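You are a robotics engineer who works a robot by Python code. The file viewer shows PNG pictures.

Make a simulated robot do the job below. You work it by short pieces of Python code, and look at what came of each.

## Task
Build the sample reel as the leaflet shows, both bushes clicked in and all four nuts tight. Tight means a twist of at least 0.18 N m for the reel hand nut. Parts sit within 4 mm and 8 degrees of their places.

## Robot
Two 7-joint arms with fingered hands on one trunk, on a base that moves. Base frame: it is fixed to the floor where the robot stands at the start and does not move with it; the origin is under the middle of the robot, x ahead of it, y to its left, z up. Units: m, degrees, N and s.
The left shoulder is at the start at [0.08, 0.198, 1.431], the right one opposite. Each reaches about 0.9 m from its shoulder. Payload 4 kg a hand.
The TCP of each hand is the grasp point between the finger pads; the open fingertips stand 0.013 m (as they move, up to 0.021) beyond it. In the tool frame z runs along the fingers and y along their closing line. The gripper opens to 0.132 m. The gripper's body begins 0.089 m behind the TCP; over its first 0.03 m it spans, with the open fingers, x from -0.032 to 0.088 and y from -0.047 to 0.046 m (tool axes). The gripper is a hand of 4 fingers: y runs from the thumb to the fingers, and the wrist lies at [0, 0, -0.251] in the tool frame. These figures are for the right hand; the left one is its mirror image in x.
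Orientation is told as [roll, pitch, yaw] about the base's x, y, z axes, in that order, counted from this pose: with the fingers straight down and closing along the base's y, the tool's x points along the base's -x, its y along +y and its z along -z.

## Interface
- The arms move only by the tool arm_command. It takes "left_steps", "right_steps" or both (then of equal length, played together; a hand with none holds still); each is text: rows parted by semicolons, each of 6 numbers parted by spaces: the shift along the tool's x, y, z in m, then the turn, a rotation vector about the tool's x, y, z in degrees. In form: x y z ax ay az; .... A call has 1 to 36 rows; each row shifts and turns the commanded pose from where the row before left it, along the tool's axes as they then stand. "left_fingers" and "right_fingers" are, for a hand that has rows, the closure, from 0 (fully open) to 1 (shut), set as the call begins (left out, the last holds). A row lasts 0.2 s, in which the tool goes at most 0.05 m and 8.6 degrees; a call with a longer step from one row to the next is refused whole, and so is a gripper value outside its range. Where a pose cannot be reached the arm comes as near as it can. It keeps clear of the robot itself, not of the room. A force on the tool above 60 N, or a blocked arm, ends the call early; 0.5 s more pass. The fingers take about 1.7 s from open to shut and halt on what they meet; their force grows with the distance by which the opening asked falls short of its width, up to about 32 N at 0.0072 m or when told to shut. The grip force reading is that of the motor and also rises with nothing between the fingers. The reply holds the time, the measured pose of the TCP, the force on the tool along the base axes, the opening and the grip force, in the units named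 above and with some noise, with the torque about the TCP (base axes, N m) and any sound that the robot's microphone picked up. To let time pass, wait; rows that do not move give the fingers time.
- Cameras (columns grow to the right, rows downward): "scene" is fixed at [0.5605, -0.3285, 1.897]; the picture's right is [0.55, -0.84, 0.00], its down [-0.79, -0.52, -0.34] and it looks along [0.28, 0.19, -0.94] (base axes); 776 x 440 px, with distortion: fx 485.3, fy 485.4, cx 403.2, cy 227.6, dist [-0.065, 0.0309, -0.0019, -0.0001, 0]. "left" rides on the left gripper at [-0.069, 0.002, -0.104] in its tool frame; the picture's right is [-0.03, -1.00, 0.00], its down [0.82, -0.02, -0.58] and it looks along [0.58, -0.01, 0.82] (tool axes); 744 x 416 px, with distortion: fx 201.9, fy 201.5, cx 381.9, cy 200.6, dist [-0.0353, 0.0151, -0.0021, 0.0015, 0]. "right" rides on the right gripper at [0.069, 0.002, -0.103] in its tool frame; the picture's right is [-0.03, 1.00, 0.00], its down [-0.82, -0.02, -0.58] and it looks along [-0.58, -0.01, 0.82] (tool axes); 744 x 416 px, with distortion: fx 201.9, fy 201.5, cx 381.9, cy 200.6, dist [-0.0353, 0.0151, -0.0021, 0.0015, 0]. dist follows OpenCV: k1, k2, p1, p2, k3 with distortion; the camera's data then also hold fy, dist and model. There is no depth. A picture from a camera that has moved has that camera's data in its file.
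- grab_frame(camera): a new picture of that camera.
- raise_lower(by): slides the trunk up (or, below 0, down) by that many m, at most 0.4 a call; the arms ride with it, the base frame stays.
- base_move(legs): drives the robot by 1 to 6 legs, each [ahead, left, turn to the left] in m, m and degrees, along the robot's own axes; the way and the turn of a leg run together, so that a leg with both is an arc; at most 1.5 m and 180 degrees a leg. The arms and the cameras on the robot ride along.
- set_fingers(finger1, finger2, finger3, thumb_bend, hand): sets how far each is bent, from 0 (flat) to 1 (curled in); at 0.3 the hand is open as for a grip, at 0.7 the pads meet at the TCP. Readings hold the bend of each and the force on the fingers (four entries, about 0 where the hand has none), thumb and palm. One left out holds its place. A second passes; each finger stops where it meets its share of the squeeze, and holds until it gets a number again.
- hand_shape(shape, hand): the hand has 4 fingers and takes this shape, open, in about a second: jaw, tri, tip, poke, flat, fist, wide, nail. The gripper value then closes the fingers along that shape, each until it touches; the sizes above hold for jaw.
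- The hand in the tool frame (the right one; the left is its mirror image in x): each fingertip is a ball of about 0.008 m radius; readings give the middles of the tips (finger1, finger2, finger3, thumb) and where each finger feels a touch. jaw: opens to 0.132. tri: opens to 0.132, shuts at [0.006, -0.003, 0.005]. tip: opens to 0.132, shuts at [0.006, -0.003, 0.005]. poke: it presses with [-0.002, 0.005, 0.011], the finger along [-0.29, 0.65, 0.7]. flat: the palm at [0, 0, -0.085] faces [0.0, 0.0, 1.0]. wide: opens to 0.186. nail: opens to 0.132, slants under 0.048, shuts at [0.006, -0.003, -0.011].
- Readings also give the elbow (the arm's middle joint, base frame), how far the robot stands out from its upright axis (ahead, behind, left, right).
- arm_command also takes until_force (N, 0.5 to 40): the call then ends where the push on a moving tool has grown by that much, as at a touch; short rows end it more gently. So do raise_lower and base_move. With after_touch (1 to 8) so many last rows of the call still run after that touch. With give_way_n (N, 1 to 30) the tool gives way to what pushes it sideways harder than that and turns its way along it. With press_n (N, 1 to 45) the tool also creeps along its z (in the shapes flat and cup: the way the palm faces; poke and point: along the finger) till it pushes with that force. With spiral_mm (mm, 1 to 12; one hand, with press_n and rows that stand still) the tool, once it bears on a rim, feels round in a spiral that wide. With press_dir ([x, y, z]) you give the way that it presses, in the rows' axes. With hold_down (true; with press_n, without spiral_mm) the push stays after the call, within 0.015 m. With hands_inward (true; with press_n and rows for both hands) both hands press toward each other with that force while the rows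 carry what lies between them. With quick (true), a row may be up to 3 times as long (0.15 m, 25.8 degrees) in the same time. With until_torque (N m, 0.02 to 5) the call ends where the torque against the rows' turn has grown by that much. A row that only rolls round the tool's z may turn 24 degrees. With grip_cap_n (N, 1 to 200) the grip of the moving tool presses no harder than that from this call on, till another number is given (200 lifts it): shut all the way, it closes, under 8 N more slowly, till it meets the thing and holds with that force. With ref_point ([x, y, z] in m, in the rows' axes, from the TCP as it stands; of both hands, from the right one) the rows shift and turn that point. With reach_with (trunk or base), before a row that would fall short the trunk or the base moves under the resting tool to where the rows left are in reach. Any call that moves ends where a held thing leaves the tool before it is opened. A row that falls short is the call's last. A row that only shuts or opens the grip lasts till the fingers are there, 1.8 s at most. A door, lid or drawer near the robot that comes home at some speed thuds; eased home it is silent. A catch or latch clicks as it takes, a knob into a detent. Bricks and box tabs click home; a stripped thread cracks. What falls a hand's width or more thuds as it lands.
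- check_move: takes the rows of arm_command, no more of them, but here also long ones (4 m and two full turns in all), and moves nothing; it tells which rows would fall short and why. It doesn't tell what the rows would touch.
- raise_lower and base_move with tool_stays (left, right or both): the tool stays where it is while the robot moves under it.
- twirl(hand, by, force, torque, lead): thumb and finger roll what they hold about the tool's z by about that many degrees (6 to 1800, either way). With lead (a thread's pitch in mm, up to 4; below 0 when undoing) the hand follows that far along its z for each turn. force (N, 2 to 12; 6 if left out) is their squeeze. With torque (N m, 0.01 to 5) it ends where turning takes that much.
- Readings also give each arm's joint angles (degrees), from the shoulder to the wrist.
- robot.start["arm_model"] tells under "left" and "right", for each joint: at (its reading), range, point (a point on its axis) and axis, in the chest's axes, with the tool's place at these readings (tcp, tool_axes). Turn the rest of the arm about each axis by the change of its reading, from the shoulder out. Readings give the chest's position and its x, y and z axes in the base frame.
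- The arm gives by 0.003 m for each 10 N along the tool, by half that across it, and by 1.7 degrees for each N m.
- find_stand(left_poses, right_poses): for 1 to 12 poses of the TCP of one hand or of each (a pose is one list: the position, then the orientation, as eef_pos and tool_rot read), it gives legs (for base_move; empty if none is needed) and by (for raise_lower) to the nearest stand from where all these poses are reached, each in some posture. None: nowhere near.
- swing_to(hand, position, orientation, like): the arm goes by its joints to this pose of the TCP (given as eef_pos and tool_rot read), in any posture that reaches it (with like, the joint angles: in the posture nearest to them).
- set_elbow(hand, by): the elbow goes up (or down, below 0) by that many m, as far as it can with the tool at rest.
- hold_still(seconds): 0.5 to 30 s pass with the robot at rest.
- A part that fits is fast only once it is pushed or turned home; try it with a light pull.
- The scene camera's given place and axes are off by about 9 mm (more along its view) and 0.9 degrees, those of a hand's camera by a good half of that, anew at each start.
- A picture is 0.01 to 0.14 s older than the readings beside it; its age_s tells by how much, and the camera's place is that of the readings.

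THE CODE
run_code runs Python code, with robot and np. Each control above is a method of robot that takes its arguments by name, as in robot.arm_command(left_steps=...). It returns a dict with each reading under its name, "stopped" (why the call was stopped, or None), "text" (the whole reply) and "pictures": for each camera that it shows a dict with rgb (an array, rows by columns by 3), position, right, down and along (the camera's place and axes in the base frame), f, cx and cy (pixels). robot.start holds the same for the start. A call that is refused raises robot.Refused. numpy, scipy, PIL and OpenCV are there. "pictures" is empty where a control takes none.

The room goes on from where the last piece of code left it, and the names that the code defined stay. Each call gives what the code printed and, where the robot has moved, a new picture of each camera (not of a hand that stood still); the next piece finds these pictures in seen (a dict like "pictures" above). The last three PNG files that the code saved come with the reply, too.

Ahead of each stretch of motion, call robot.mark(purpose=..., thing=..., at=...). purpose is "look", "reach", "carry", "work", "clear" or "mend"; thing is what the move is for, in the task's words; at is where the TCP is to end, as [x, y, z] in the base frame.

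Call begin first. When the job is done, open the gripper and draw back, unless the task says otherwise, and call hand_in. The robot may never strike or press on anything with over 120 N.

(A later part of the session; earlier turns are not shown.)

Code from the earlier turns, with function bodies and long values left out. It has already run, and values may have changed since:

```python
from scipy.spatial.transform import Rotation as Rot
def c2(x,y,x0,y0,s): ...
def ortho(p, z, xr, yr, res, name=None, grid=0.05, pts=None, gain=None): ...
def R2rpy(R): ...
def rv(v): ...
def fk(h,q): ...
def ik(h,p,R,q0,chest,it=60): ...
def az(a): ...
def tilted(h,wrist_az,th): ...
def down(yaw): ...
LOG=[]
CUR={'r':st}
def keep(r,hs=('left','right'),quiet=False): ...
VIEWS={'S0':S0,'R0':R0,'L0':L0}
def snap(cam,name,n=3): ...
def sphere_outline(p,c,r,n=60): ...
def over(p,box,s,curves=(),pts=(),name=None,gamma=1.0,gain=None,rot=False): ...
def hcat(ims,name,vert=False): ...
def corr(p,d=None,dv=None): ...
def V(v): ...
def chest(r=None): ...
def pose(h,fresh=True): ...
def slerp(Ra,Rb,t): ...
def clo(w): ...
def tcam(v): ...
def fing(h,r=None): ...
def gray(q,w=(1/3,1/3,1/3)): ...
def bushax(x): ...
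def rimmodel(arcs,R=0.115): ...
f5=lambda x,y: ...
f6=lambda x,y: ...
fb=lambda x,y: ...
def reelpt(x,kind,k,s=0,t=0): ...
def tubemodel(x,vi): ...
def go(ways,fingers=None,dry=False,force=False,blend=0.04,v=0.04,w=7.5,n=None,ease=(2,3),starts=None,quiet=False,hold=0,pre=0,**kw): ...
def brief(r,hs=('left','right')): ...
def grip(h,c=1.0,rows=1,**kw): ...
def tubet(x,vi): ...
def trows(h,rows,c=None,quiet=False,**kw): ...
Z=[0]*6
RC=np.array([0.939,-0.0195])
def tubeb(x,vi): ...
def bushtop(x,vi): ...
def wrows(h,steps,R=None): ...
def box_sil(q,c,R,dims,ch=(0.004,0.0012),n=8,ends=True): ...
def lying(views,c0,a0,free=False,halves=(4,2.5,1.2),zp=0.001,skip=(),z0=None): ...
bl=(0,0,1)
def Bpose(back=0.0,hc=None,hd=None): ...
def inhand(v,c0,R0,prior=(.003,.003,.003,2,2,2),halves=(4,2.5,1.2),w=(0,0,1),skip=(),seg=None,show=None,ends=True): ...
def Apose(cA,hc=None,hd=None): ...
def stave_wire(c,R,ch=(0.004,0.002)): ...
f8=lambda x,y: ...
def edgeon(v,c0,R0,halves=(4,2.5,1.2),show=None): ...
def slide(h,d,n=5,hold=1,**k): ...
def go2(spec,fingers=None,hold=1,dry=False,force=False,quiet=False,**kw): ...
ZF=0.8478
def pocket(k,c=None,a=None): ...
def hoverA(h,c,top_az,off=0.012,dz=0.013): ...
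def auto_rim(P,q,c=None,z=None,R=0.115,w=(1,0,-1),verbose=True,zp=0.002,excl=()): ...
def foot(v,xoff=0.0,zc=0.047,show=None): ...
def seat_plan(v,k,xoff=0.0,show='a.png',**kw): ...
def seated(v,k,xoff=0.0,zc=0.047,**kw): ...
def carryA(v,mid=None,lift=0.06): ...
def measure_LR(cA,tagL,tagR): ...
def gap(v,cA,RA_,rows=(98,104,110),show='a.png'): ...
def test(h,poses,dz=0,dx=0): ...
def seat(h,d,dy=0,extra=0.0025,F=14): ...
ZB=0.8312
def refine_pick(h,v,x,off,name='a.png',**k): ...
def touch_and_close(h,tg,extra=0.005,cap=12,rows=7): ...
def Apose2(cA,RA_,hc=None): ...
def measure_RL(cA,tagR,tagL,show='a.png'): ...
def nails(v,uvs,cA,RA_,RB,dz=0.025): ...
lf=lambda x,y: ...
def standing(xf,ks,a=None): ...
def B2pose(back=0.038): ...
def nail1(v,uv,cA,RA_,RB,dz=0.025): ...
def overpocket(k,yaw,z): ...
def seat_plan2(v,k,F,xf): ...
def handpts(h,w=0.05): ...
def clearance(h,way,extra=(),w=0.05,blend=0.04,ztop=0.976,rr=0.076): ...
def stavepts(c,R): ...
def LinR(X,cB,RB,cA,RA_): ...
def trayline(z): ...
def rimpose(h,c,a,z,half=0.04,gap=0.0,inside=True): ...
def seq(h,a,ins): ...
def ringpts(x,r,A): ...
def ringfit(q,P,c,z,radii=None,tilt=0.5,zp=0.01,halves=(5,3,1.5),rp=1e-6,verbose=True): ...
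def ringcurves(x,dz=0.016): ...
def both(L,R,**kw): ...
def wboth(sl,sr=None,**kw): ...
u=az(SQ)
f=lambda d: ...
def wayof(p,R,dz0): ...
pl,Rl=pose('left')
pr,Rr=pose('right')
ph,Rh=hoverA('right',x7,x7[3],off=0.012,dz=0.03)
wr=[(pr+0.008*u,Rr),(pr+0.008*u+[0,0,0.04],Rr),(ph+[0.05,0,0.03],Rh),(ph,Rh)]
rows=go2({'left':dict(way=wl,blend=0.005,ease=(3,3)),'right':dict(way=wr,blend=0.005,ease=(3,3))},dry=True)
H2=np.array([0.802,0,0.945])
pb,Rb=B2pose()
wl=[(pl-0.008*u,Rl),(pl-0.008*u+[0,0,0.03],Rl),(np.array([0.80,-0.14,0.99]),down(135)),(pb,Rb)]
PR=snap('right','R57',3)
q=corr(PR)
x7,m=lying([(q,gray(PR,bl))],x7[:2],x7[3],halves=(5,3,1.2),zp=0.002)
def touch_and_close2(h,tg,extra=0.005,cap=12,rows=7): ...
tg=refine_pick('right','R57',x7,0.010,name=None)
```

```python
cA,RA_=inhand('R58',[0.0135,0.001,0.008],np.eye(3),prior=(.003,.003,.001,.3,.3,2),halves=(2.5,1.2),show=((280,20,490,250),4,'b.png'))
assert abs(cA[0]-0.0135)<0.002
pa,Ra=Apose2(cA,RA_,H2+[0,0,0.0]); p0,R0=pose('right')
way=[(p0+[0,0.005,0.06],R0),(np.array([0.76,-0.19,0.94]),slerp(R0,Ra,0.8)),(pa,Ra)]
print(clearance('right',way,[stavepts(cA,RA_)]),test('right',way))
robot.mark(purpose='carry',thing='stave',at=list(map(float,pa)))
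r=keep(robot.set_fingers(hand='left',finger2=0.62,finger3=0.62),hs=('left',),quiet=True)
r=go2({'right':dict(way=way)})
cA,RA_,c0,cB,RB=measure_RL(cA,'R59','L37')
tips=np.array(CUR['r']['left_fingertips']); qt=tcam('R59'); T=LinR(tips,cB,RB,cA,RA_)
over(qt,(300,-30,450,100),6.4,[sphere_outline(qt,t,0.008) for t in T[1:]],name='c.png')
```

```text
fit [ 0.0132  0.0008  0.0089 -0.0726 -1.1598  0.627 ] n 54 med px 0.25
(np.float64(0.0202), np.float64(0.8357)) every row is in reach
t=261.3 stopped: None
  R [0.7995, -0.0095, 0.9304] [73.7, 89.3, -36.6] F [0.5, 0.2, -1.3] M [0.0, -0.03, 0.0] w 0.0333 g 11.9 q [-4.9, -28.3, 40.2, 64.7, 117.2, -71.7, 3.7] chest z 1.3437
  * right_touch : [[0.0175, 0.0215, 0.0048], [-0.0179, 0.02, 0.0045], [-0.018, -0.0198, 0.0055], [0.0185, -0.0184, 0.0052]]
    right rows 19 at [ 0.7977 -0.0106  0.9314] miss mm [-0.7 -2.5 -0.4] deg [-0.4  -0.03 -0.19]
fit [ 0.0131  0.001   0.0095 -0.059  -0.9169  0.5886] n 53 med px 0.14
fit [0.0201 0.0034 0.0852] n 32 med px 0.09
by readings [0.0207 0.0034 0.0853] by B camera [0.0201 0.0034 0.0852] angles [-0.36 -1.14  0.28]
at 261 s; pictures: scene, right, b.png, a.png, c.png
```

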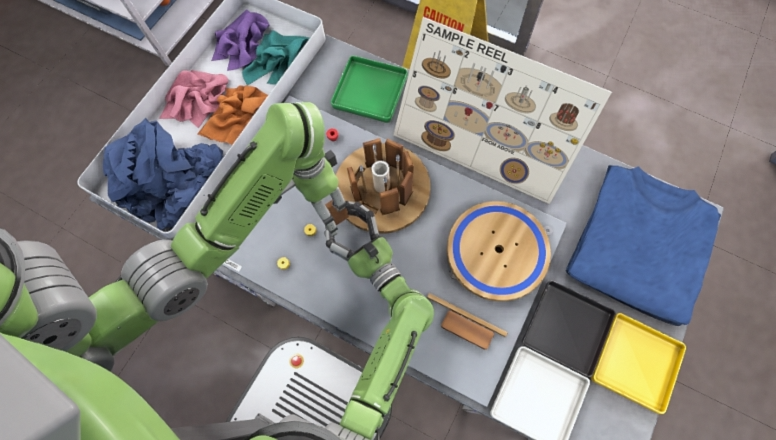

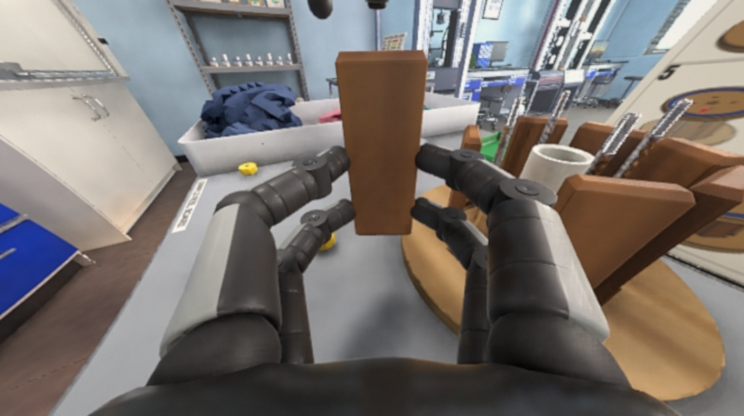

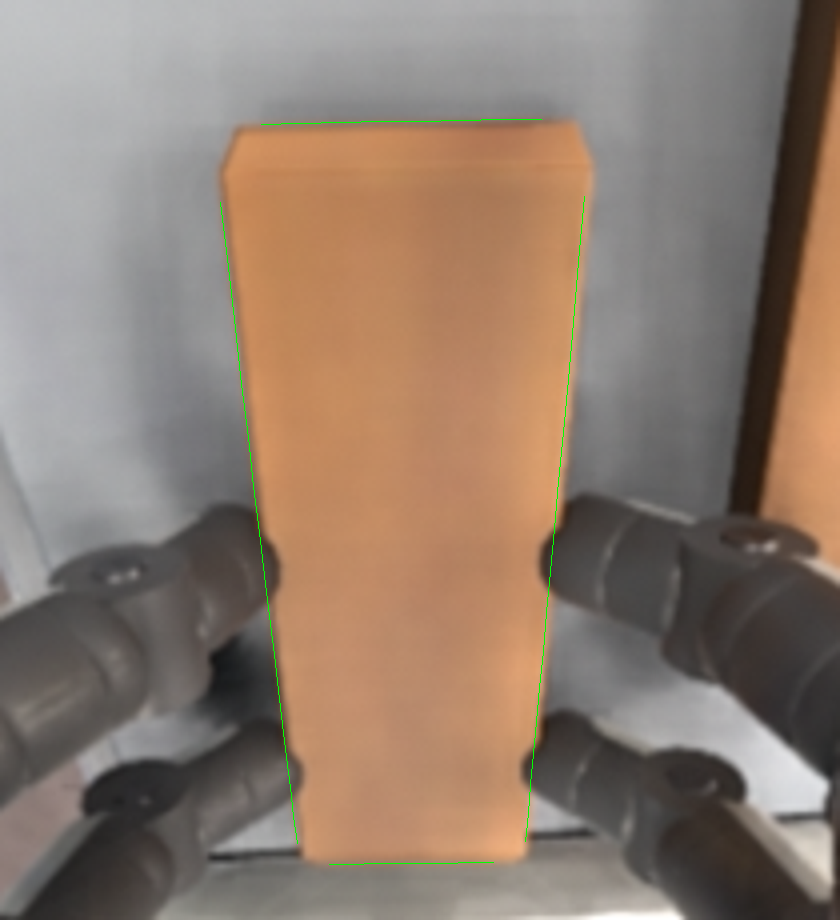

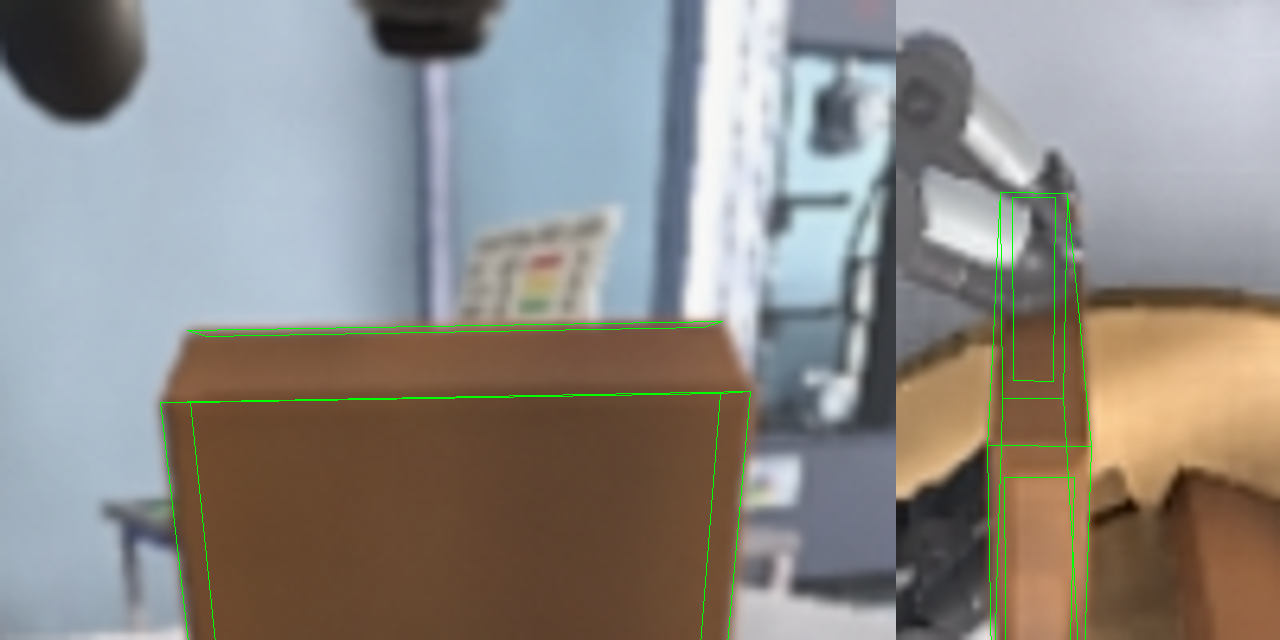

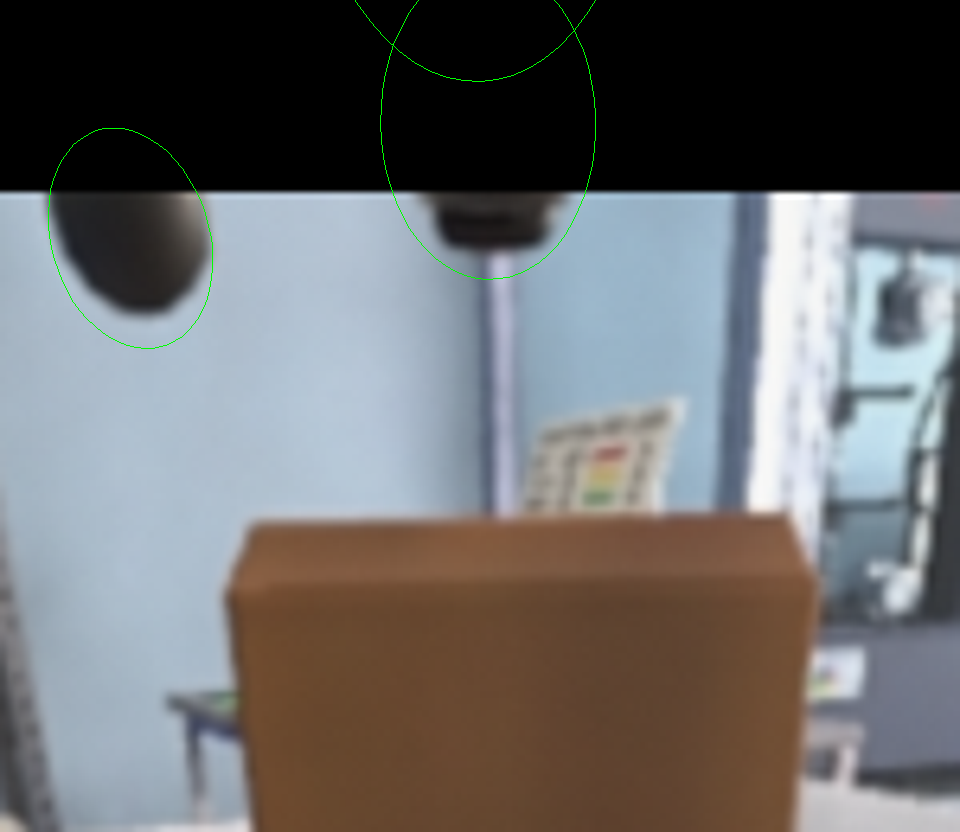

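```python
f=lambda x,y:c2(x,y,310,0,6.4)
xb_,zb_=nail1('R59',f(430,57),cA,RA_,RB); print(xb_,zb_)
S=snap('scene','S8',4); qs=corr(S)
x8,m=lying([(qs,gray(S,bl))],[0.757,-0.362],95,halves=(2,1.2),zp=0.0002)
ortho(qs,ZB+0.012,(0.68,0.86),(-0.48,-0.22),0.0003,name='b.png',grid=0.02,pts=stave_wire(x8[:3],rv([0,0,x8[3]])))
robot.mark(purpose='reach',thing='stave',at=list(map(float,pose('left')[0]-[0,0,0.037])))
r=slide('left',[0.5*(xb_+cB[0]-0.018)-0.0005,cB[1]+0.6*0.047*RB[1,0],0.5*(zb_+cB[2])-0.049])
r=keep(robot.set_fingers(hand='left',finger2=0.76,finger3=0.76),hs=('left','right')); fing('left')
snap('right','R60',2); snap('left','L38',2)
hcat([over(tcam('R60'),(310,0,450,130),6,stave_wire(cA,RA_)),over(tcam('L38'),(340,110,425,240),6)],'a.png')
```

```text
nail in stave frame [ 0.0725 -0.0017  0.0238]
0.0016523430912462 0.08593960598285001
fit [ 0.7603 -0.3639  0.8372 96.0761  0.109   0.04    0.012 ] n 55 med px 0.51
t=263.4 stopped: None
  L [0.7835, 0.0048, 0.9941] [0.1, 0.1, 160.0] F [0.1, -0.6, -0.2] M [0.02, 0.0, -0.03] w 0.1155 g 0.0 q [-19.1, -22.0, 84.9, 53.6, 111.4, 158.0, 15.5] chest z 1.3437
t=264.6 stopped: None
  L [0.7838, 0.0044, 0.9942] [0.1, 0.0, 160.1] F [1.0, 0.1, -0.1] M [0.01, 0.0, 0.03] w 0.1155 g 4.6 q [-19.2, -21.9, 84.8, 53.5, 111.4, 158.0, 15.5] chest z 1.3437
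  R [0.7994, -0.0096, 0.9307] [79.1, 89.2, -31.1] F [0.0, -0.2, 0.7] M [0.02, 0.01, -0.03] w 0.0333 g 12.1 q [-4.9, -28.3, 40.2, 64.7, 117.3, -71.8, 3.7] chest z 1.3437
  * left_mean force : [0.13, 0.43, -0.1]
  * left_touch : [None, [0.0175, 0.005, 0.0026], [0.0174, -0.0068, 0.0041], None]
  * right_mean force : [-0.24, -0.29, 0.0]
  * right_touch : [[0.0182, 0.0211, 0.0051], [-0.0172, 0.0199, 0.005], [-0.018, -0.0203, 0.0045], [0.0179, -0.0187, 0.005]]
  tips [[-0.018, 0.065, 0.0065], [0.0177, 0.0109, 0.0032], [0.0172, -0.0127, 0.0039], [-0.019, -0.0645, 0.0062]] bend [0.35, 0.69, 0.67, 0.38] ff [0.0, 3.7, 4.4, 0.1, 0.1, 0.0]
at 265 s; pictures: scene, right, left, b.png, a.png
```

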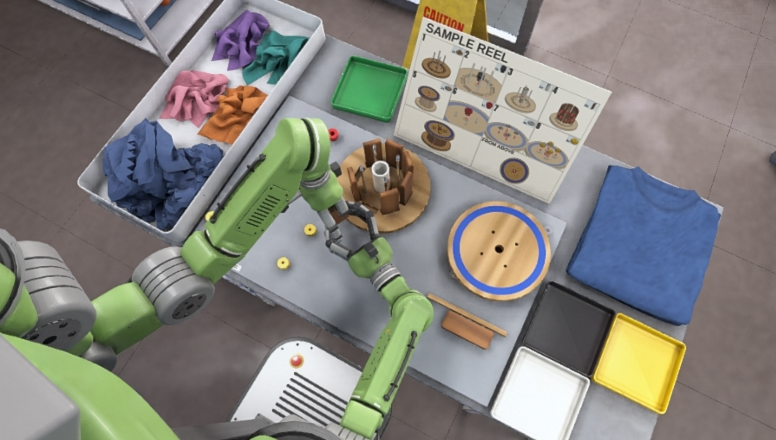

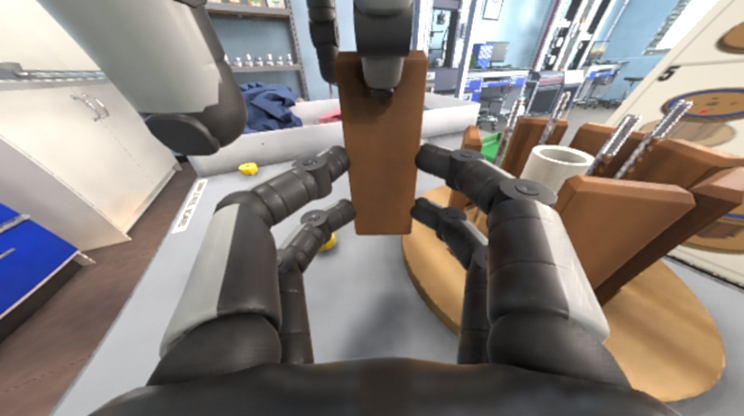

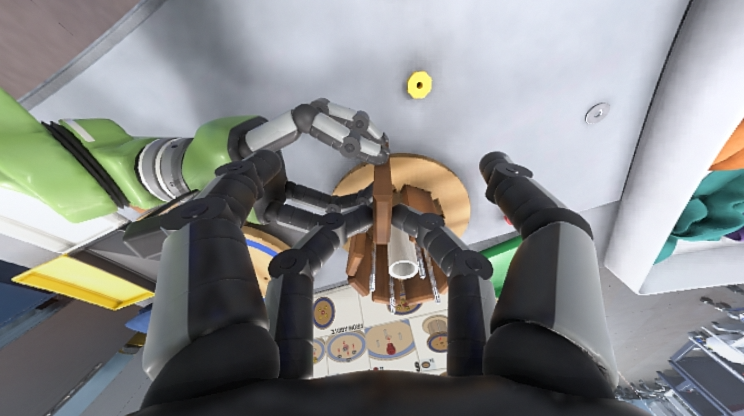

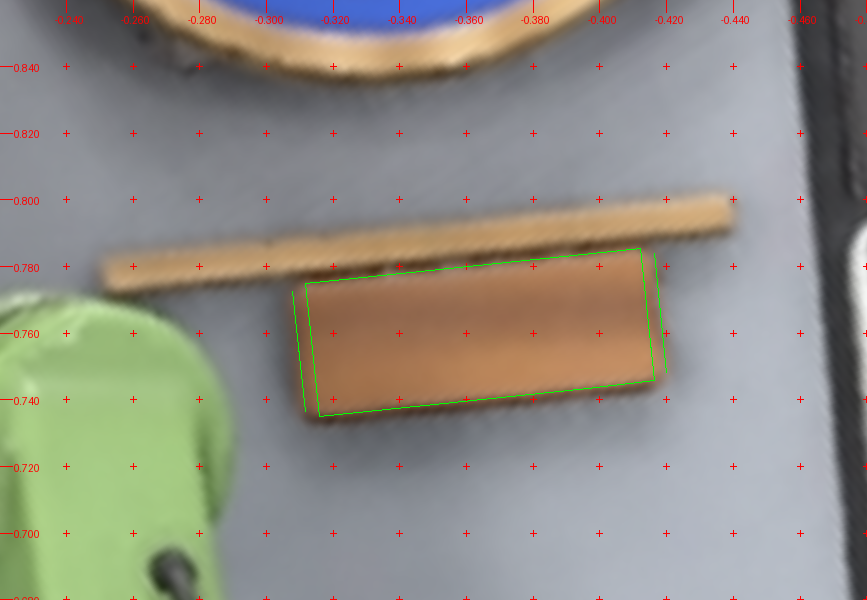

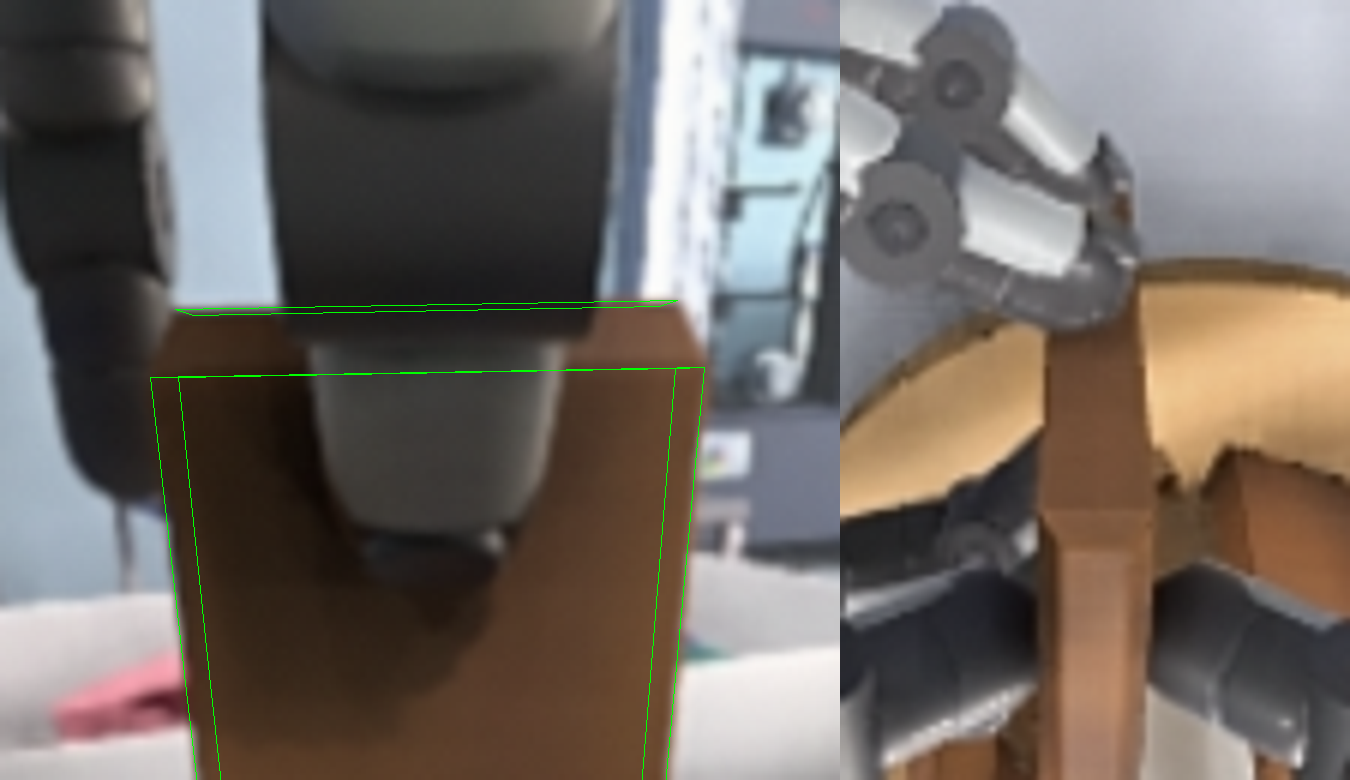

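```python
FO=np.array([0.0175,0.0,0.0])
pr,Rr=pose('right'); pl,Rl=pose('left')
RH=down(x8[3]+90-360); pH=np.r_[x8[:2],0.872]-RH@np.array([0.018,0,0]); print(pH,R2rpy(RH))
wr=[(pr+0.06*az(250),Rr),(np.array([0.76,-0.22,0.95]),slerp(Rr,RH,0.55)),(pH+[0,0.01,0.03],RH),(pH,RH)]
p2,R2=overpocket(2,185.8,ZF+0.1035+0.012)
wl=[(np.r_[pl[:2]+[0.008,0.008],1.02],Rl),(np.r_[0.84,0.045,1.066],slerp(Rl,R2,0.6)),(np.r_[p2[:2]+[0,0.001],1.066],R2)]
spec={'right':dict(way=wr,delay=3),'left':dict(way=wl,delay=8,blend=0.02,v=0.028)}
rows=go2(spec,dry=True,hold=0)
p,R=pl.copy(),Rl.copy()
for w in rows['left'][7:]:
    p=p+R@w[:3]; R=R@rv(w[3:]); f_=p+R@np.array([0.0175,0,0.1035]); print(np.round(f_,3),'r %.3f'%np.linalg.norm(f_[:2]-RC))
print(clearance('right',wr,w=0.125))
```

```text
[ 0.7424 -0.3658  0.872 ] [   0.        0.     -173.9239]
rows 22 every row is in reach
[ 0.801 -0.002  0.889] r 0.139
[0.803 0.    0.898] r 0.137
[0.809 0.006 0.914] r 0.132
[0.826 0.019 0.933] r 0.119
[0.844 0.033 0.95 ] r 0.109
[0.867 0.043 0.962] r 0.095
[0.895 0.044 0.962] r 0.078
[0.915 0.045 0.962] r 0.069
[0.927 0.045 0.962] r 0.066
[0.933 0.045 0.962] r 0.065
[0.933 0.045 0.962] r 0.065
[0.933 0.045 0.962] r 0.065
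[0.933 0.045 0.962] r 0.065
[0.933 0.045 0.962] r 0.065
[0.933 0.045 0.962] r 0.065
(np.float64(-0.0111), np.float64(0.859))
at 265 s; pictures: scene
```

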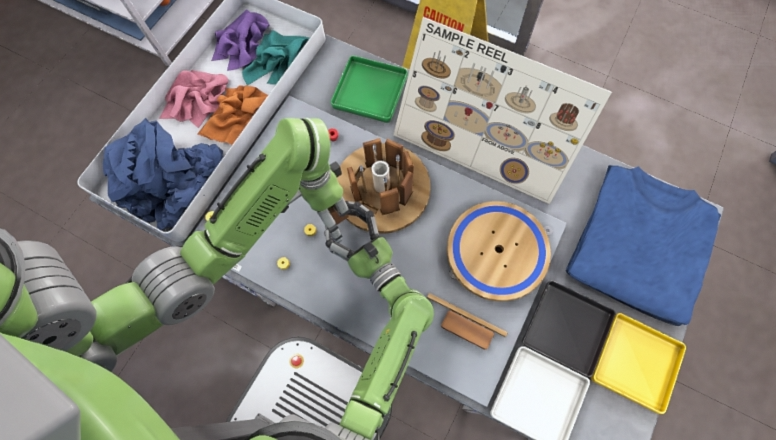

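```python
robot.mark(purpose='carry',thing='stave',at=list(map(float,p2-[0,0,0.02])))
wr=[(pr+0.06*az(250),Rr),(np.array([0.76,-0.22,0.95]),slerp(Rr,RH,0.6)),(pH+[0,0,0.02],RH)]
r=go2({'right':dict(way=wr,delay=3),'left':dict(way=wl,delay=8,blend=0.02,v=0.028)},fingers={'right':clo(0.064)},hold=0)
P=snap('left','L39',2); xf=auto_rim(P,corr(P)); F=foot('L39',xoff=0.0175,zc=0.049,show='b.png'); print(F); fing('left')
d,dy=seat_plan2('L39',2,F,xf)
PR=snap('right','R61',2); q=corr(PR)
x8,m=lying([(q,gray(PR,bl))],x8[:2],x8[3],halves=(4,2.5,1.2),zp=0.002)
over(q,(260,20,510,180),5,stave_wire(x8[:3],rv([0,0,x8[3]])),name='a.png')
```

```text
t=268.2 stopped: stopped in row 8 (right hand): the arm was blocked (upper arm on the robot's body); the commanded pose is now the measured one
  R [0.777, -0.0885, 0.9341] [-24.4, 81.6, -139.3] F [0.4, 0.2, -0.3] M [0.02, -0.01, -0.03] w 0.0632 g 0.1 q [10.3, -41.3, 46.8, 75.2, 109.1, -83.0, 20.0] chest z 1.3436
  L [0.7844, 0.0045, 0.9944] [0.1, 0.0, 160.0] F [0.2, 0.1, 0.9] M [0.0, -0.02, -0.02] w 0.1155 g 4.7 q [-19.1, -21.8, 84.8, 53.5, 111.4, 158.0, 15.5] chest z 1.3436
  * left_touch : [None, [0.0175, 0.0046, 0.0028], [0.0178, -0.0071, 0.0039], None]
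  * the right upper arm leant on something, up to 53 N : 
  * hardest press of base, trunk or arm so far : 49 N
  * stops so far : 1
  * stopped in row 8 (right hand) : the arm was blocked (upper arm on the robot's body); the commanded pose is now the measured one
    right rows 21 at [ 0.7753 -0.0882  0.9343] miss mm [ 32.9 277.6  42.3] deg [ 51.77 -67.39  45.76]
    left rows 21 at [0.7849 0.004  0.9926] miss mm [-130.2  -39.7  -73.4] deg [ -0.25   0.12 -25.66]
arcs [(np.float64(57.5), np.float64(105.0))]
fit [ 0.9363 -0.0196  0.8476  0.115 ] n 19 med px 0.07
fit [0.019  0.0002] n 32 med px 0.11
[0.019  0.0002 0.1035]
  tips [[-0.018, 0.065, 0.0065], [0.0177, 0.0109, 0.0032], [0.0172, -0.0127, 0.0039], [-0.019, -0.0645, 0.0062]] bend [0.35, 0.69, 0.67, 0.38] ff [0.1, 4.0, 4.0, 0.0, 0.1, 0.1]
to pocket mouth [ 0.1275  0.0475 -0.0414] dyaw 25.66
fit [ 0.7603 -0.3639  0.8372 96.0761  0.109   0.04    0.012 ] n 7 med px 0.00
at 268 s; hardest press of base, trunk or arm so far: 49 N; pictures: scene, right, b.png, a.png
```

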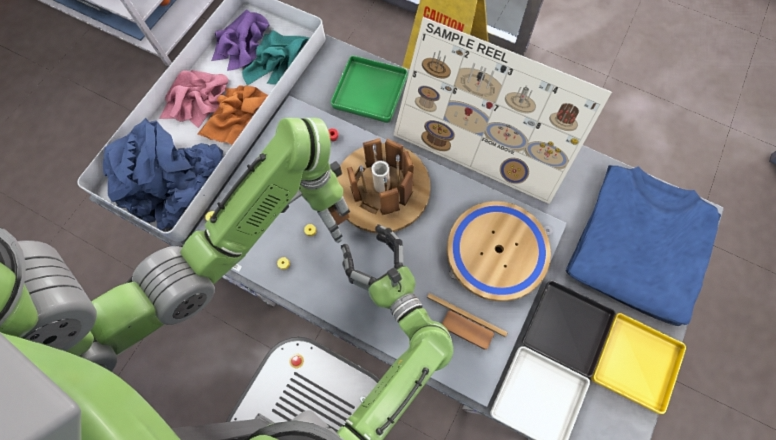

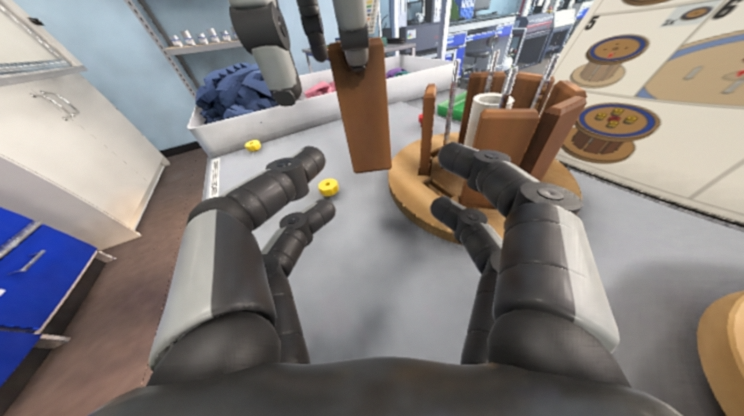

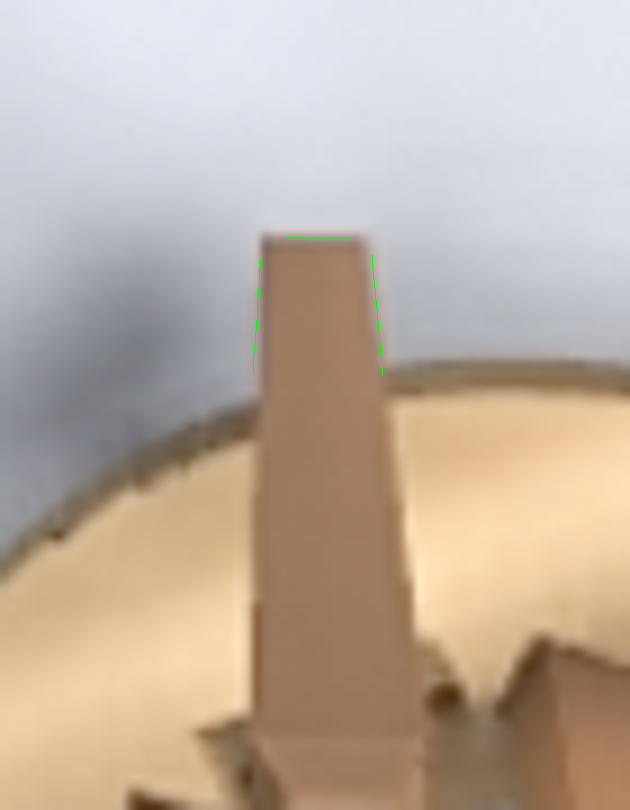

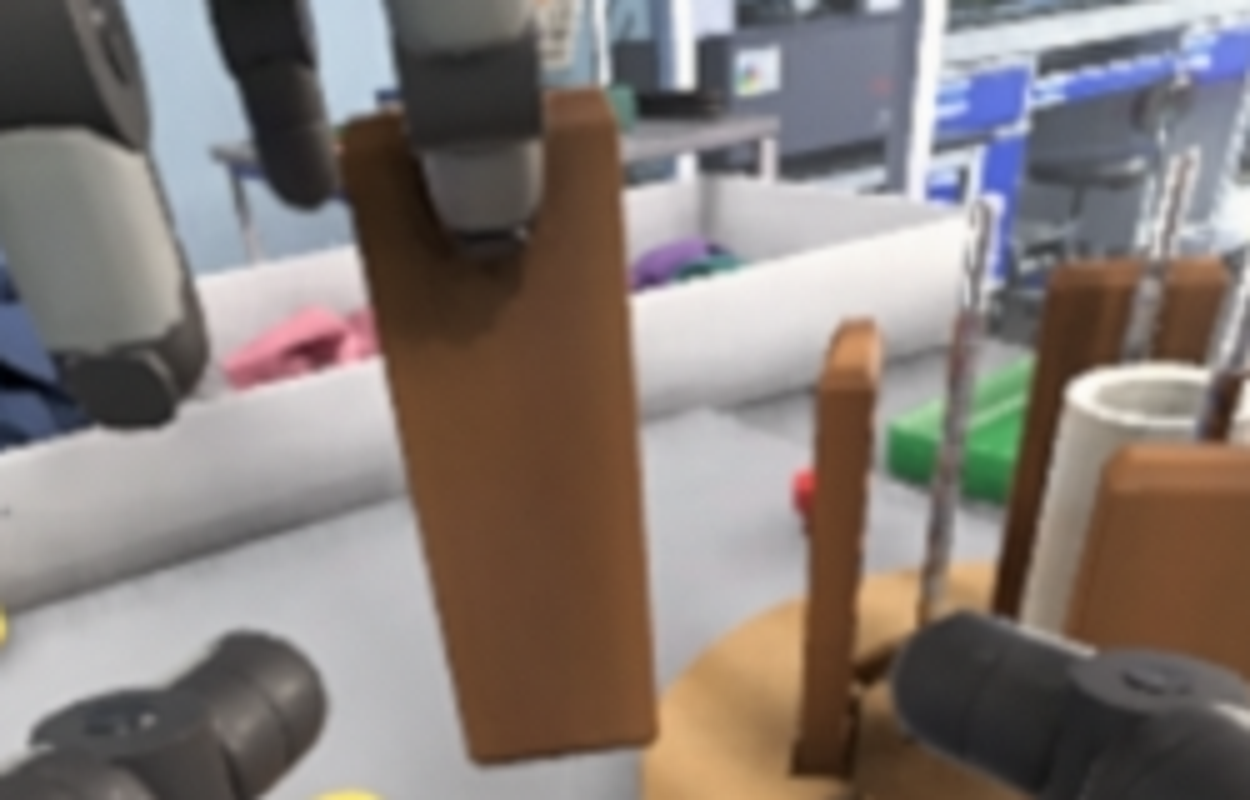

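```python
seen_=set()
for r in LOG:
    if 'right_joint angles' not in r: continue
    q=np.array(r['right_joint angles']); k=tuple(np.round(q[:4]/4))
    if q[1]<-15 and k not in seen_:
        seen_.add(k); P=fk('right',q)[2]; print(r.get('clock'),q[:4],'j3pt',P[2].round(3),'j4pt',P[3].round(3),'chest z',r['chest position'][2])
```

```text
3.0 [ 11.6 -39.7  73.9  83.1] j3pt [-0.027 -0.176 -0.129] j4pt [ 0.095 -0.201 -0.248] chest z 1.4314
16.8 [-32.1 -33.6  34.2  76.4] j3pt [-0.    -0.247 -0.14 ] j4pt [ 0.032 -0.227 -0.307] chest z 1.4272
18.5 [-36.1 -23.1  25.6  66.1] j3pt [ 0.025 -0.236 -0.154] j4pt [ 0.06  -0.211 -0.32 ] chest z 1.4272
24.6 [ -9.5 -19.1  45.3  68. ] j3pt [ 0.024 -0.206 -0.158] j4pt [ 0.129 -0.189 -0.293] chest z 1.4273
61.4 [ 13.  -22.   14.3  76.7] j3pt [ 0.017 -0.183 -0.156] j4pt [ 0.03  -0.186 -0.327] chest z 1.4238
68.8 [ 12.9 -21.1  13.8  74.9] j3pt [ 0.019 -0.184 -0.156] j4pt [ 0.034 -0.187 -0.328] chest z 1.4306
70.2 [  2.6 -19.3  13.6  74.2] j3pt [ 0.023 -0.195 -0.158] j4pt [ 0.042 -0.196 -0.329] chest z 1.4306
87.6 [ 12.9 -23.4  18.4  72.5] j3pt [ 0.013 -0.182 -0.154] j4pt [ 0.034 -0.187 -0.324] chest z 1.4287
93.7 [  1.7 -21.5  18.1  71.9] j3pt [ 0.017 -0.196 -0.156] j4pt [ 0.043 -0.196 -0.326] chest z 1.4287
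120.2 [  2.2 -21.4  18.8  70.1] j3pt [ 0.017 -0.195 -0.156] j4pt [ 0.046 -0.196 -0.326] chest z 1.4325
147.2 [ -4.8 -16.3  25.8  55.4] j3pt [ 0.031 -0.201 -0.161] j4pt [ 0.095 -0.196 -0.321] chest z 1.4315
175.2 [ -4.9 -19.6  20.9  79. ] j3pt [ 0.022 -0.202 -0.158] j4pt [ 0.062 -0.199 -0.325] chest z 1.3511
181.9 [  6.8 -23.8  20.7  83.1] j3pt [ 0.011 -0.189 -0.153] j4pt [ 0.038 -0.193 -0.323] chest z 1.3508
217.5 [ -5.1 -17.1  15.2  83.1] j3pt [ 0.029 -0.202 -0.16 ] j4pt [ 0.06  -0.199 -0.329] chest z 1.3489
251.5 [ 32.7 -34.2  52.2  92.1] j3pt [-0.001 -0.146 -0.139] j4pt [ 0.072 -0.193 -0.287] chest z 1.3424
253.9 [ 32.4 -31.9  46.7  91.8] j3pt [ 0.003 -0.15  -0.142] j4pt [ 0.069 -0.191 -0.296] chest z 1.3424
261.3 [ -4.9 -28.3  40.2  64.7] j3pt [-0.001 -0.204 -0.148] j4pt [ 0.069 -0.198 -0.305] chest z 1.3437
268.2 [ 10.3 -41.3  46.8  75.2] j3pt [-0.031 -0.178 -0.126] j4pt [ 0.021 -0.187 -0.29 ] chest z 1.3436
at 268 s; hardest press of base, trunk or arm so far: 49 N; pictures: none, as the robot has not moved
```

```python
def predict(h,rows,q0=None,verbose=True,every=1):
    q=np.array(CUR['r'][h+'_joint angles'] if q0 is None else q0,float); p,R,_,_=fk(h,q); cp,cR=chest(); p=cp+cR@p; R=cR@R; worst=[9,9,9]
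    for i,w in enumerate(rows):
        p=p+R@w[:3]; R=R@rv(w[3:]); q,e=ik(h,p,R,q,(cp,cR)); P=fk(h,q)[2]; dist=np.linalg.norm(P[5][:2]-P[0][:2])
        worst=[min(worst[0],P[2][0]),min(worst[1],P[3][0]),min(worst[2],dist)]
        if verbose and i%every==0: print(i+1,np.round(q),'j3',P[2].round(3),'j4',P[3].round(3),'wrist dist %.3f'%dist,'err %.3f'%e)
    return np.round(worst,3),q
pr,Rr=pose('right'); pl,Rl=pose('left')
wr=[(np.array([0.805,-0.16,0.945]),slerp(Rr,RH,0.35)),(np.array([0.79,-0.27,0.94]),slerp(Rr,RH,0.8)),(pH+[0,0,0.02],RH)]
wl=[(np.r_[pl[:2]+[0.008,0.008],1.02],Rl),(np.r_[0.84,0.045,1.066],slerp(Rl,R2,0.6)),(np.r_[p2[:2]+[0,0.001],1.066],R2)]
spec={'right':dict(way=wr),'left':dict(way=wl,delay=3,blend=0.02,v=0.028)}
rows=go2(spec,dry=True,hold=0); print(predict('right',rows['right'])); print(clearance('right',wr,w=0.064))
```

```text
rows 16 every row is in reach
1 [ 11. -43.  48.  76. 106. -82.  23.] j3 [-0.033 -0.176 -0.123] j4 [ 0.018 -0.186 -0.287] wrist dist 0.236 err 0.000
2 [ 12. -45.  51.  79. 101. -81.  29.] j3 [-0.038 -0.173 -0.118] j4 [ 0.014 -0.184 -0.282] wrist dist 0.235 err 0.000
3 [ 13. -48.  55.  81.  93. -81.  38.] j3 [-0.044 -0.17  -0.112] j4 [ 0.011 -0.182 -0.274] wrist dist 0.235 err 0.000
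4 [ 13. -51.  59.  83.  85. -81.  48.] j3 [-0.048 -0.168 -0.106] j4 [ 0.011 -0.182 -0.267] wrist dist 0.238 err 0.000
5 [ 13. -53.  64.  84.  78. -83.  57.] j3 [-0.052 -0.167 -0.102] j4 [ 0.014 -0.182 -0.26 ] wrist dist 0.242 err 0.000
6 [ 13. -54.  68.  85.  71. -87.  67.] j3 [-0.054 -0.167 -0.099] j4 [ 0.019 -0.184 -0.253] wrist dist 0.246 err 0.000
7 [ 13. -55.  72.  84.  66. -91.  76.] j3 [-0.056 -0.168 -0.096] j4 [ 0.025 -0.185 -0.247] wrist dist 0.252 err 0.000
8 [ 12. -56.  75.  83.  61. -96.  84.] j3 [-0.057 -0.168 -0.095] j4 [ 0.032 -0.187 -0.24 ] wrist dist 0.258 err 0.000
9 [  12.  -55.   79.   81.   58. -101.   92.] j3 [-0.057 -0.17  -0.095] j4 [ 0.042 -0.19  -0.234] wrist dist 0.267 err 0.000
10 [  11.  -55.   83.   78.   55. -107.  100.] j3 [-0.056 -0.171 -0.097] j4 [ 0.053 -0.192 -0.228] wrist dist 0.278 err 0.000
11 [  11.  -53.   86.   74.   53. -113.  107.] j3 [-0.054 -0.172 -0.1  ] j4 [ 0.065 -0.195 -0.222] wrist dist 0.289 err 0.000
12 [  12.  -52.   88.   70.   51. -118.  111.] j3 [-0.051 -0.17  -0.103] j4 [ 0.074 -0.196 -0.217] wrist dist 0.300 err 0.000
13 [  15.  -51.   88.   66.   48. -122.  113.] j3 [-0.048 -0.164 -0.105] j4 [ 0.078 -0.197 -0.217] wrist dist 0.305 err 0.000
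14 [  17.  -50.   88.   64.   46. -124.  114.] j3 [-0.045 -0.16  -0.108] j4 [ 0.081 -0.198 -0.218] wrist dist 0.309 err 0.000
15 [  18.  -49.   87.   63.   45. -125.  114.] j3 [-0.042 -0.158 -0.11 ] j4 [ 0.084 -0.199 -0.22 ] wrist dist 0.313 err 0.000
16 [  18.  -48.   87.   62.   44. -125.  114.] j3 [-0.041 -0.157 -0.111] j4 [ 0.085 -0.2   -0.22 ] wrist dist 0.314 err 0.000
(array([-0.057,  0.011,  0.235]), array([  18.4994,  -48.4808,   86.9668,   62.0699,   44.0696, -124.9808,  114.2075]))
(np.float64(0.0584), np.float64(0.879))
at 268 s; hardest press of base, trunk or arm so far: 49 N; pictures: scene
```

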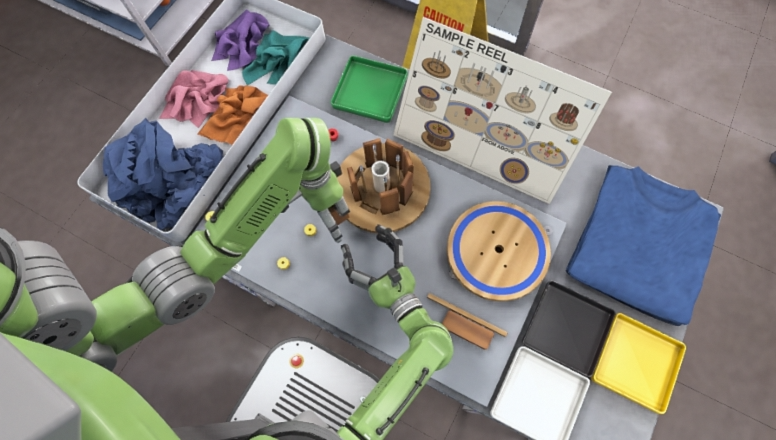

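```python
wr=[(np.array([0.815,-0.125,0.94]),tilted('right',262,78)),(np.array([0.80,-0.24,0.93]),tilted('right',268,25)),(np.array([0.775,-0.32,0.91]),down(-115)),(pH+[0,0,0.02],RH)]
spec={'right':dict(way=wr),'left':dict(way=wl,delay=4,blend=0.02,v=0.028)}
rows=go2(spec,dry=True,hold=0); print(predict('right',rows['right'])); print(clearance('right',wr,w=0.064))
```

```text
rows 24 every row is in reach
1 [ 12. -39.  47.  73. 110. -88.  22.] j3 [-0.025 -0.176 -0.131] j4 [ 0.035 -0.188 -0.292] wrist dist 0.252 err 0.000
2 [ 14. -33.  48.  69. 111. -97.  26.] j3 [-0.011 -0.174 -0.14 ] j4 [ 0.064 -0.194 -0.294] wrist dist 0.284 err 0.000
3 [  17.  -26.   48.   63.  113. -109.   31.] j3 [ 0.009 -0.176 -0.151] j4 [ 0.103 -0.205 -0.292] wrist dist 0.328 err 0.000
4 [  18.  -23.   51.   61.  111. -117.   37.] j3 [ 0.017 -0.177 -0.155] j4 [ 0.123 -0.212 -0.286] wrist dist 0.352 err 0.000
5 [  19.  -23.   54.   63.  106. -122.   41.] j3 [ 0.016 -0.176 -0.154] j4 [ 0.127 -0.214 -0.28 ] wrist dist 0.359 err 0.000
6 [  19.  -24.   57.   65.  102. -126.   45.] j3 [ 0.014 -0.175 -0.153] j4 [ 0.129 -0.215 -0.274] wrist dist 0.361 err 0.000
7 [  18.  -25.   60.   66.   98. -130.   49.] j3 [ 0.012 -0.175 -0.152] j4 [ 0.131 -0.215 -0.269] wrist dist 0.362 err 0.000
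8 [  17.  -25.   62.   67.   94. -134.   53.] j3 [ 0.01  -0.176 -0.152] j4 [ 0.134 -0.215 -0.264] wrist dist 0.363 err 0.000
9 [  16.  -26.   65.   68.   89. -138.   56.] j3 [ 0.007 -0.177 -0.151] j4 [ 0.135 -0.214 -0.259] wrist dist 0.362 err 0.000
10 [  15.  -27.   66.   70.   84. -140.   59.] j3 [ 0.004 -0.178 -0.149] j4 [ 0.134 -0.212 -0.256] wrist dist 0.358 err 0.000
11 [  13.  -28.   67.   71.   78. -142.   63.] j3 [ 0.001 -0.179 -0.148] j4 [ 0.131 -0.21  -0.255] wrist dist 0.353 err 0.000
12 [  12.  -30.   68.   73.   72. -143.   66.] j3 [-0.003 -0.18  -0.146] j4 [ 0.127 -0.208 -0.255] wrist dist 0.347 err 0.000
13 [  11.  -31.   68.   74.   66. -143.   70.] j3 [-0.005 -0.181 -0.144] j4 [ 0.123 -0.206 -0.256] wrist dist 0.342 err 0.000
14 [  11.  -31.   68.   75.   62. -143.   75.] j3 [-0.008 -0.181 -0.143] j4 [ 0.119 -0.205 -0.257] wrist dist 0.339 err 0.000
15 [  11.  -33.   68.   75.   59. -143.   80.] j3 [-0.01  -0.18  -0.141] j4 [ 0.115 -0.204 -0.257] wrist dist 0.335 err 0.000
16 [  12.  -34.   69.   75.   56. -142.   86.] j3 [-0.013 -0.179 -0.14 ] j4 [ 0.111 -0.204 -0.256] wrist dist 0.332 err 0.000
17 [  12.  -35.   70.   75.   55. -141.   91.] j3 [-0.015 -0.177 -0.138] j4 [ 0.107 -0.204 -0.255] wrist dist 0.330 err 0.000
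18 [  13.  -36.   70.   75.   54. -139.   97.] j3 [-0.017 -0.174 -0.136] j4 [ 0.104 -0.203 -0.254] wrist dist 0.327 err 0.000
19 [  15.  -37.   71.   74.   53. -138.  102.] j3 [-0.02  -0.172 -0.134] j4 [ 0.1   -0.203 -0.253] wrist dist 0.323 err 0.000
20 [  16.  -38.   72.   74.   52. -137.  107.] j3 [-0.022 -0.169 -0.132] j4 [ 0.096 -0.202 -0.252] wrist dist 0.320 err 0.000
21 [  17.  -39.   72.   74.   51. -136.  113.] j3 [-0.024 -0.166 -0.13 ] j4 [ 0.093 -0.202 -0.251] wrist dist 0.318 err 0.000
22 [  18.  -40.   73.   74.   51. -135.  117.] j3 [-0.025 -0.164 -0.128] j4 [ 0.09  -0.201 -0.25 ] wrist dist 0.316 err 0.000
23 [  18.  -41.   73.   74.   50. -134.  119.] j3 [-0.026 -0.163 -0.127] j4 [ 0.089 -0.201 -0.25 ] wrist dist 0.314 err 0.000
24 [  19.  -41.   73.   74.   50. -134.  120.] j3 [-0.026 -0.163 -0.127] j4 [ 0.088 -0.201 -0.249] wrist dist 0.314 err 0.000
(array([-0.026,  0.035,  0.252]), array([  18.5011,  -40.8319,   73.1465,   73.749 ,   50.0928, -134.2706,  120.2492]))
(np.float64(0.0468), np.float64(0.879))
at 268 s; hardest press of base, trunk or arm so far: 49 N; pictures: scene
```

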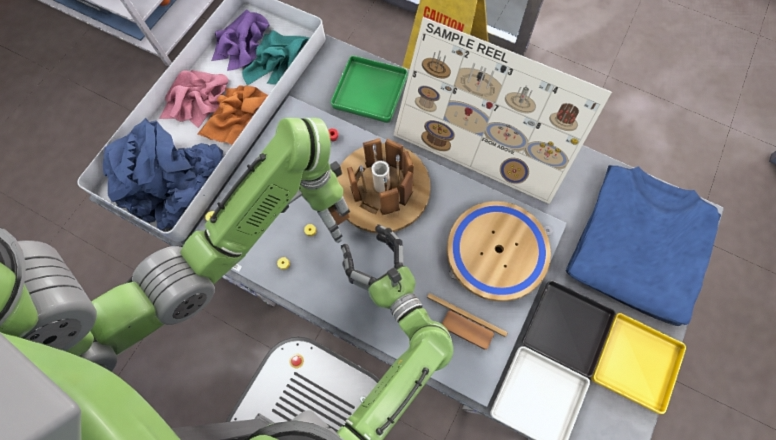

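```python
robot.mark(purpose='mend',thing='stave',at=[0.80,-0.26,0.925])
wr=[(np.array([0.815,-0.125,0.94]),tilted('right',262,78)),(np.array([0.805,-0.26,0.925]),tilted('right',268,20))]
r=go2({'right':dict(way=wr,ease=(2,2)),'left':dict(way=wl,delay=4,blend=0.02,v=0.028)},hold=0)
q=r['right_joint angles']; P_=fk('right',q)[2]; print(P_[2],P_[3])
if not r['stopped'] and P_[3][2]>-0.295:
    r=keep(robot.set_elbow(hand='right',by=float(-0.305-P_[3][2])),hs=('right',)); q=r['right_joint angles']; P_=fk('right',q)[2]; print(P_[2],P_[3])
P=snap('left','L39',2); xf=auto_rim(P,corr(P)); F=foot('L39',xoff=0.018,zc=0.049,show='b.png'); print(F); fing('left')
d,dy=seat_plan2('L39',2,F,xf)
```

```text
t=271.1 stopped: None
  R [0.8039, -0.2597, 0.9247] [-0.3, 20.0, -92.1] F [0.6, -0.3, -0.1] M [0.0, 0.05, -0.02] w 0.0632 g 0.1 q [13.2, -24.5, 65.6, 69.1, 79.0, -144.8, 58.9] chest z 1.3461
  L [0.9142, 0.042, 1.0688] [-0.1, 0.0, -174.5] F [-0.4, -0.3, -0.1] M [0.01, 0.02, -0.01] w 0.1155 g 3.7 q [-11.4, 18.3, 74.5, 21.3, 117.2, 151.1, 39.2] chest z 1.3461
  * left_touch : [None, [0.0184, 0.0042, 0.0027], [0.0183, -0.0068, 0.0035], None]
  * the right upper arm leant on something, up to 41 N : 
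  * hardest press of base, trunk or arm so far : 49 N
  * stops so far : 1
    right rows 13 at [ 0.8036 -0.2602  0.9263] miss mm [-1.4 -0.2  1.3] deg [ 0.01  0.36 -0.06]
    left rows 13 at [0.9141 0.044  1.0665] miss mm [-1.   0.3  0.5] deg [ 0.    0.13 -0.3 ]
[ 0.0105 -0.1814 -0.1526] [ 0.1446 -0.2129 -0.2554]
t=271.9 stopped: None
  R [0.8038, -0.2595, 0.9249] [-0.1, 20.1, -92.2] F [0.4, -0.1, 0.4] M [-0.02, 0.01, -0.01] w 0.0632 g 0.1 q [13.2, -23.7, 64.6, 70.6, 81.4, -147.5, 61.6] chest z 1.3394
  * hardest press of base, trunk or arm so far : 49 N
  * stops so far : 1
[ 0.0126 -0.1819 -0.1536] [ 0.1463 -0.2133 -0.2568]
arcs [(np.float64(57.5), np.float64(260.0))]
fit [ 0.9378 -0.0186  0.8442  0.115 ] n 71 med px 0.07
fit [0.016  0.0013] n 32 med px 0.34
[0.016  0.0013 0.1035]
  tips [[-0.018, 0.065, 0.0065], [0.0177, 0.0109, 0.0032], [0.0172, -0.0127, 0.0039], [-0.019, -0.0645, 0.0062]] bend [0.35, 0.69, 0.67, 0.38] ff [0.1, 4.0, 4.0, 0.0, 0.0, 0.0]
to pocket mouth [ 0.0018  0.0017 -0.1193] dyaw 0.36
at 272 s; hardest press of base, trunk or arm so far: 49 N; pictures: scene, right, left, b.png
```

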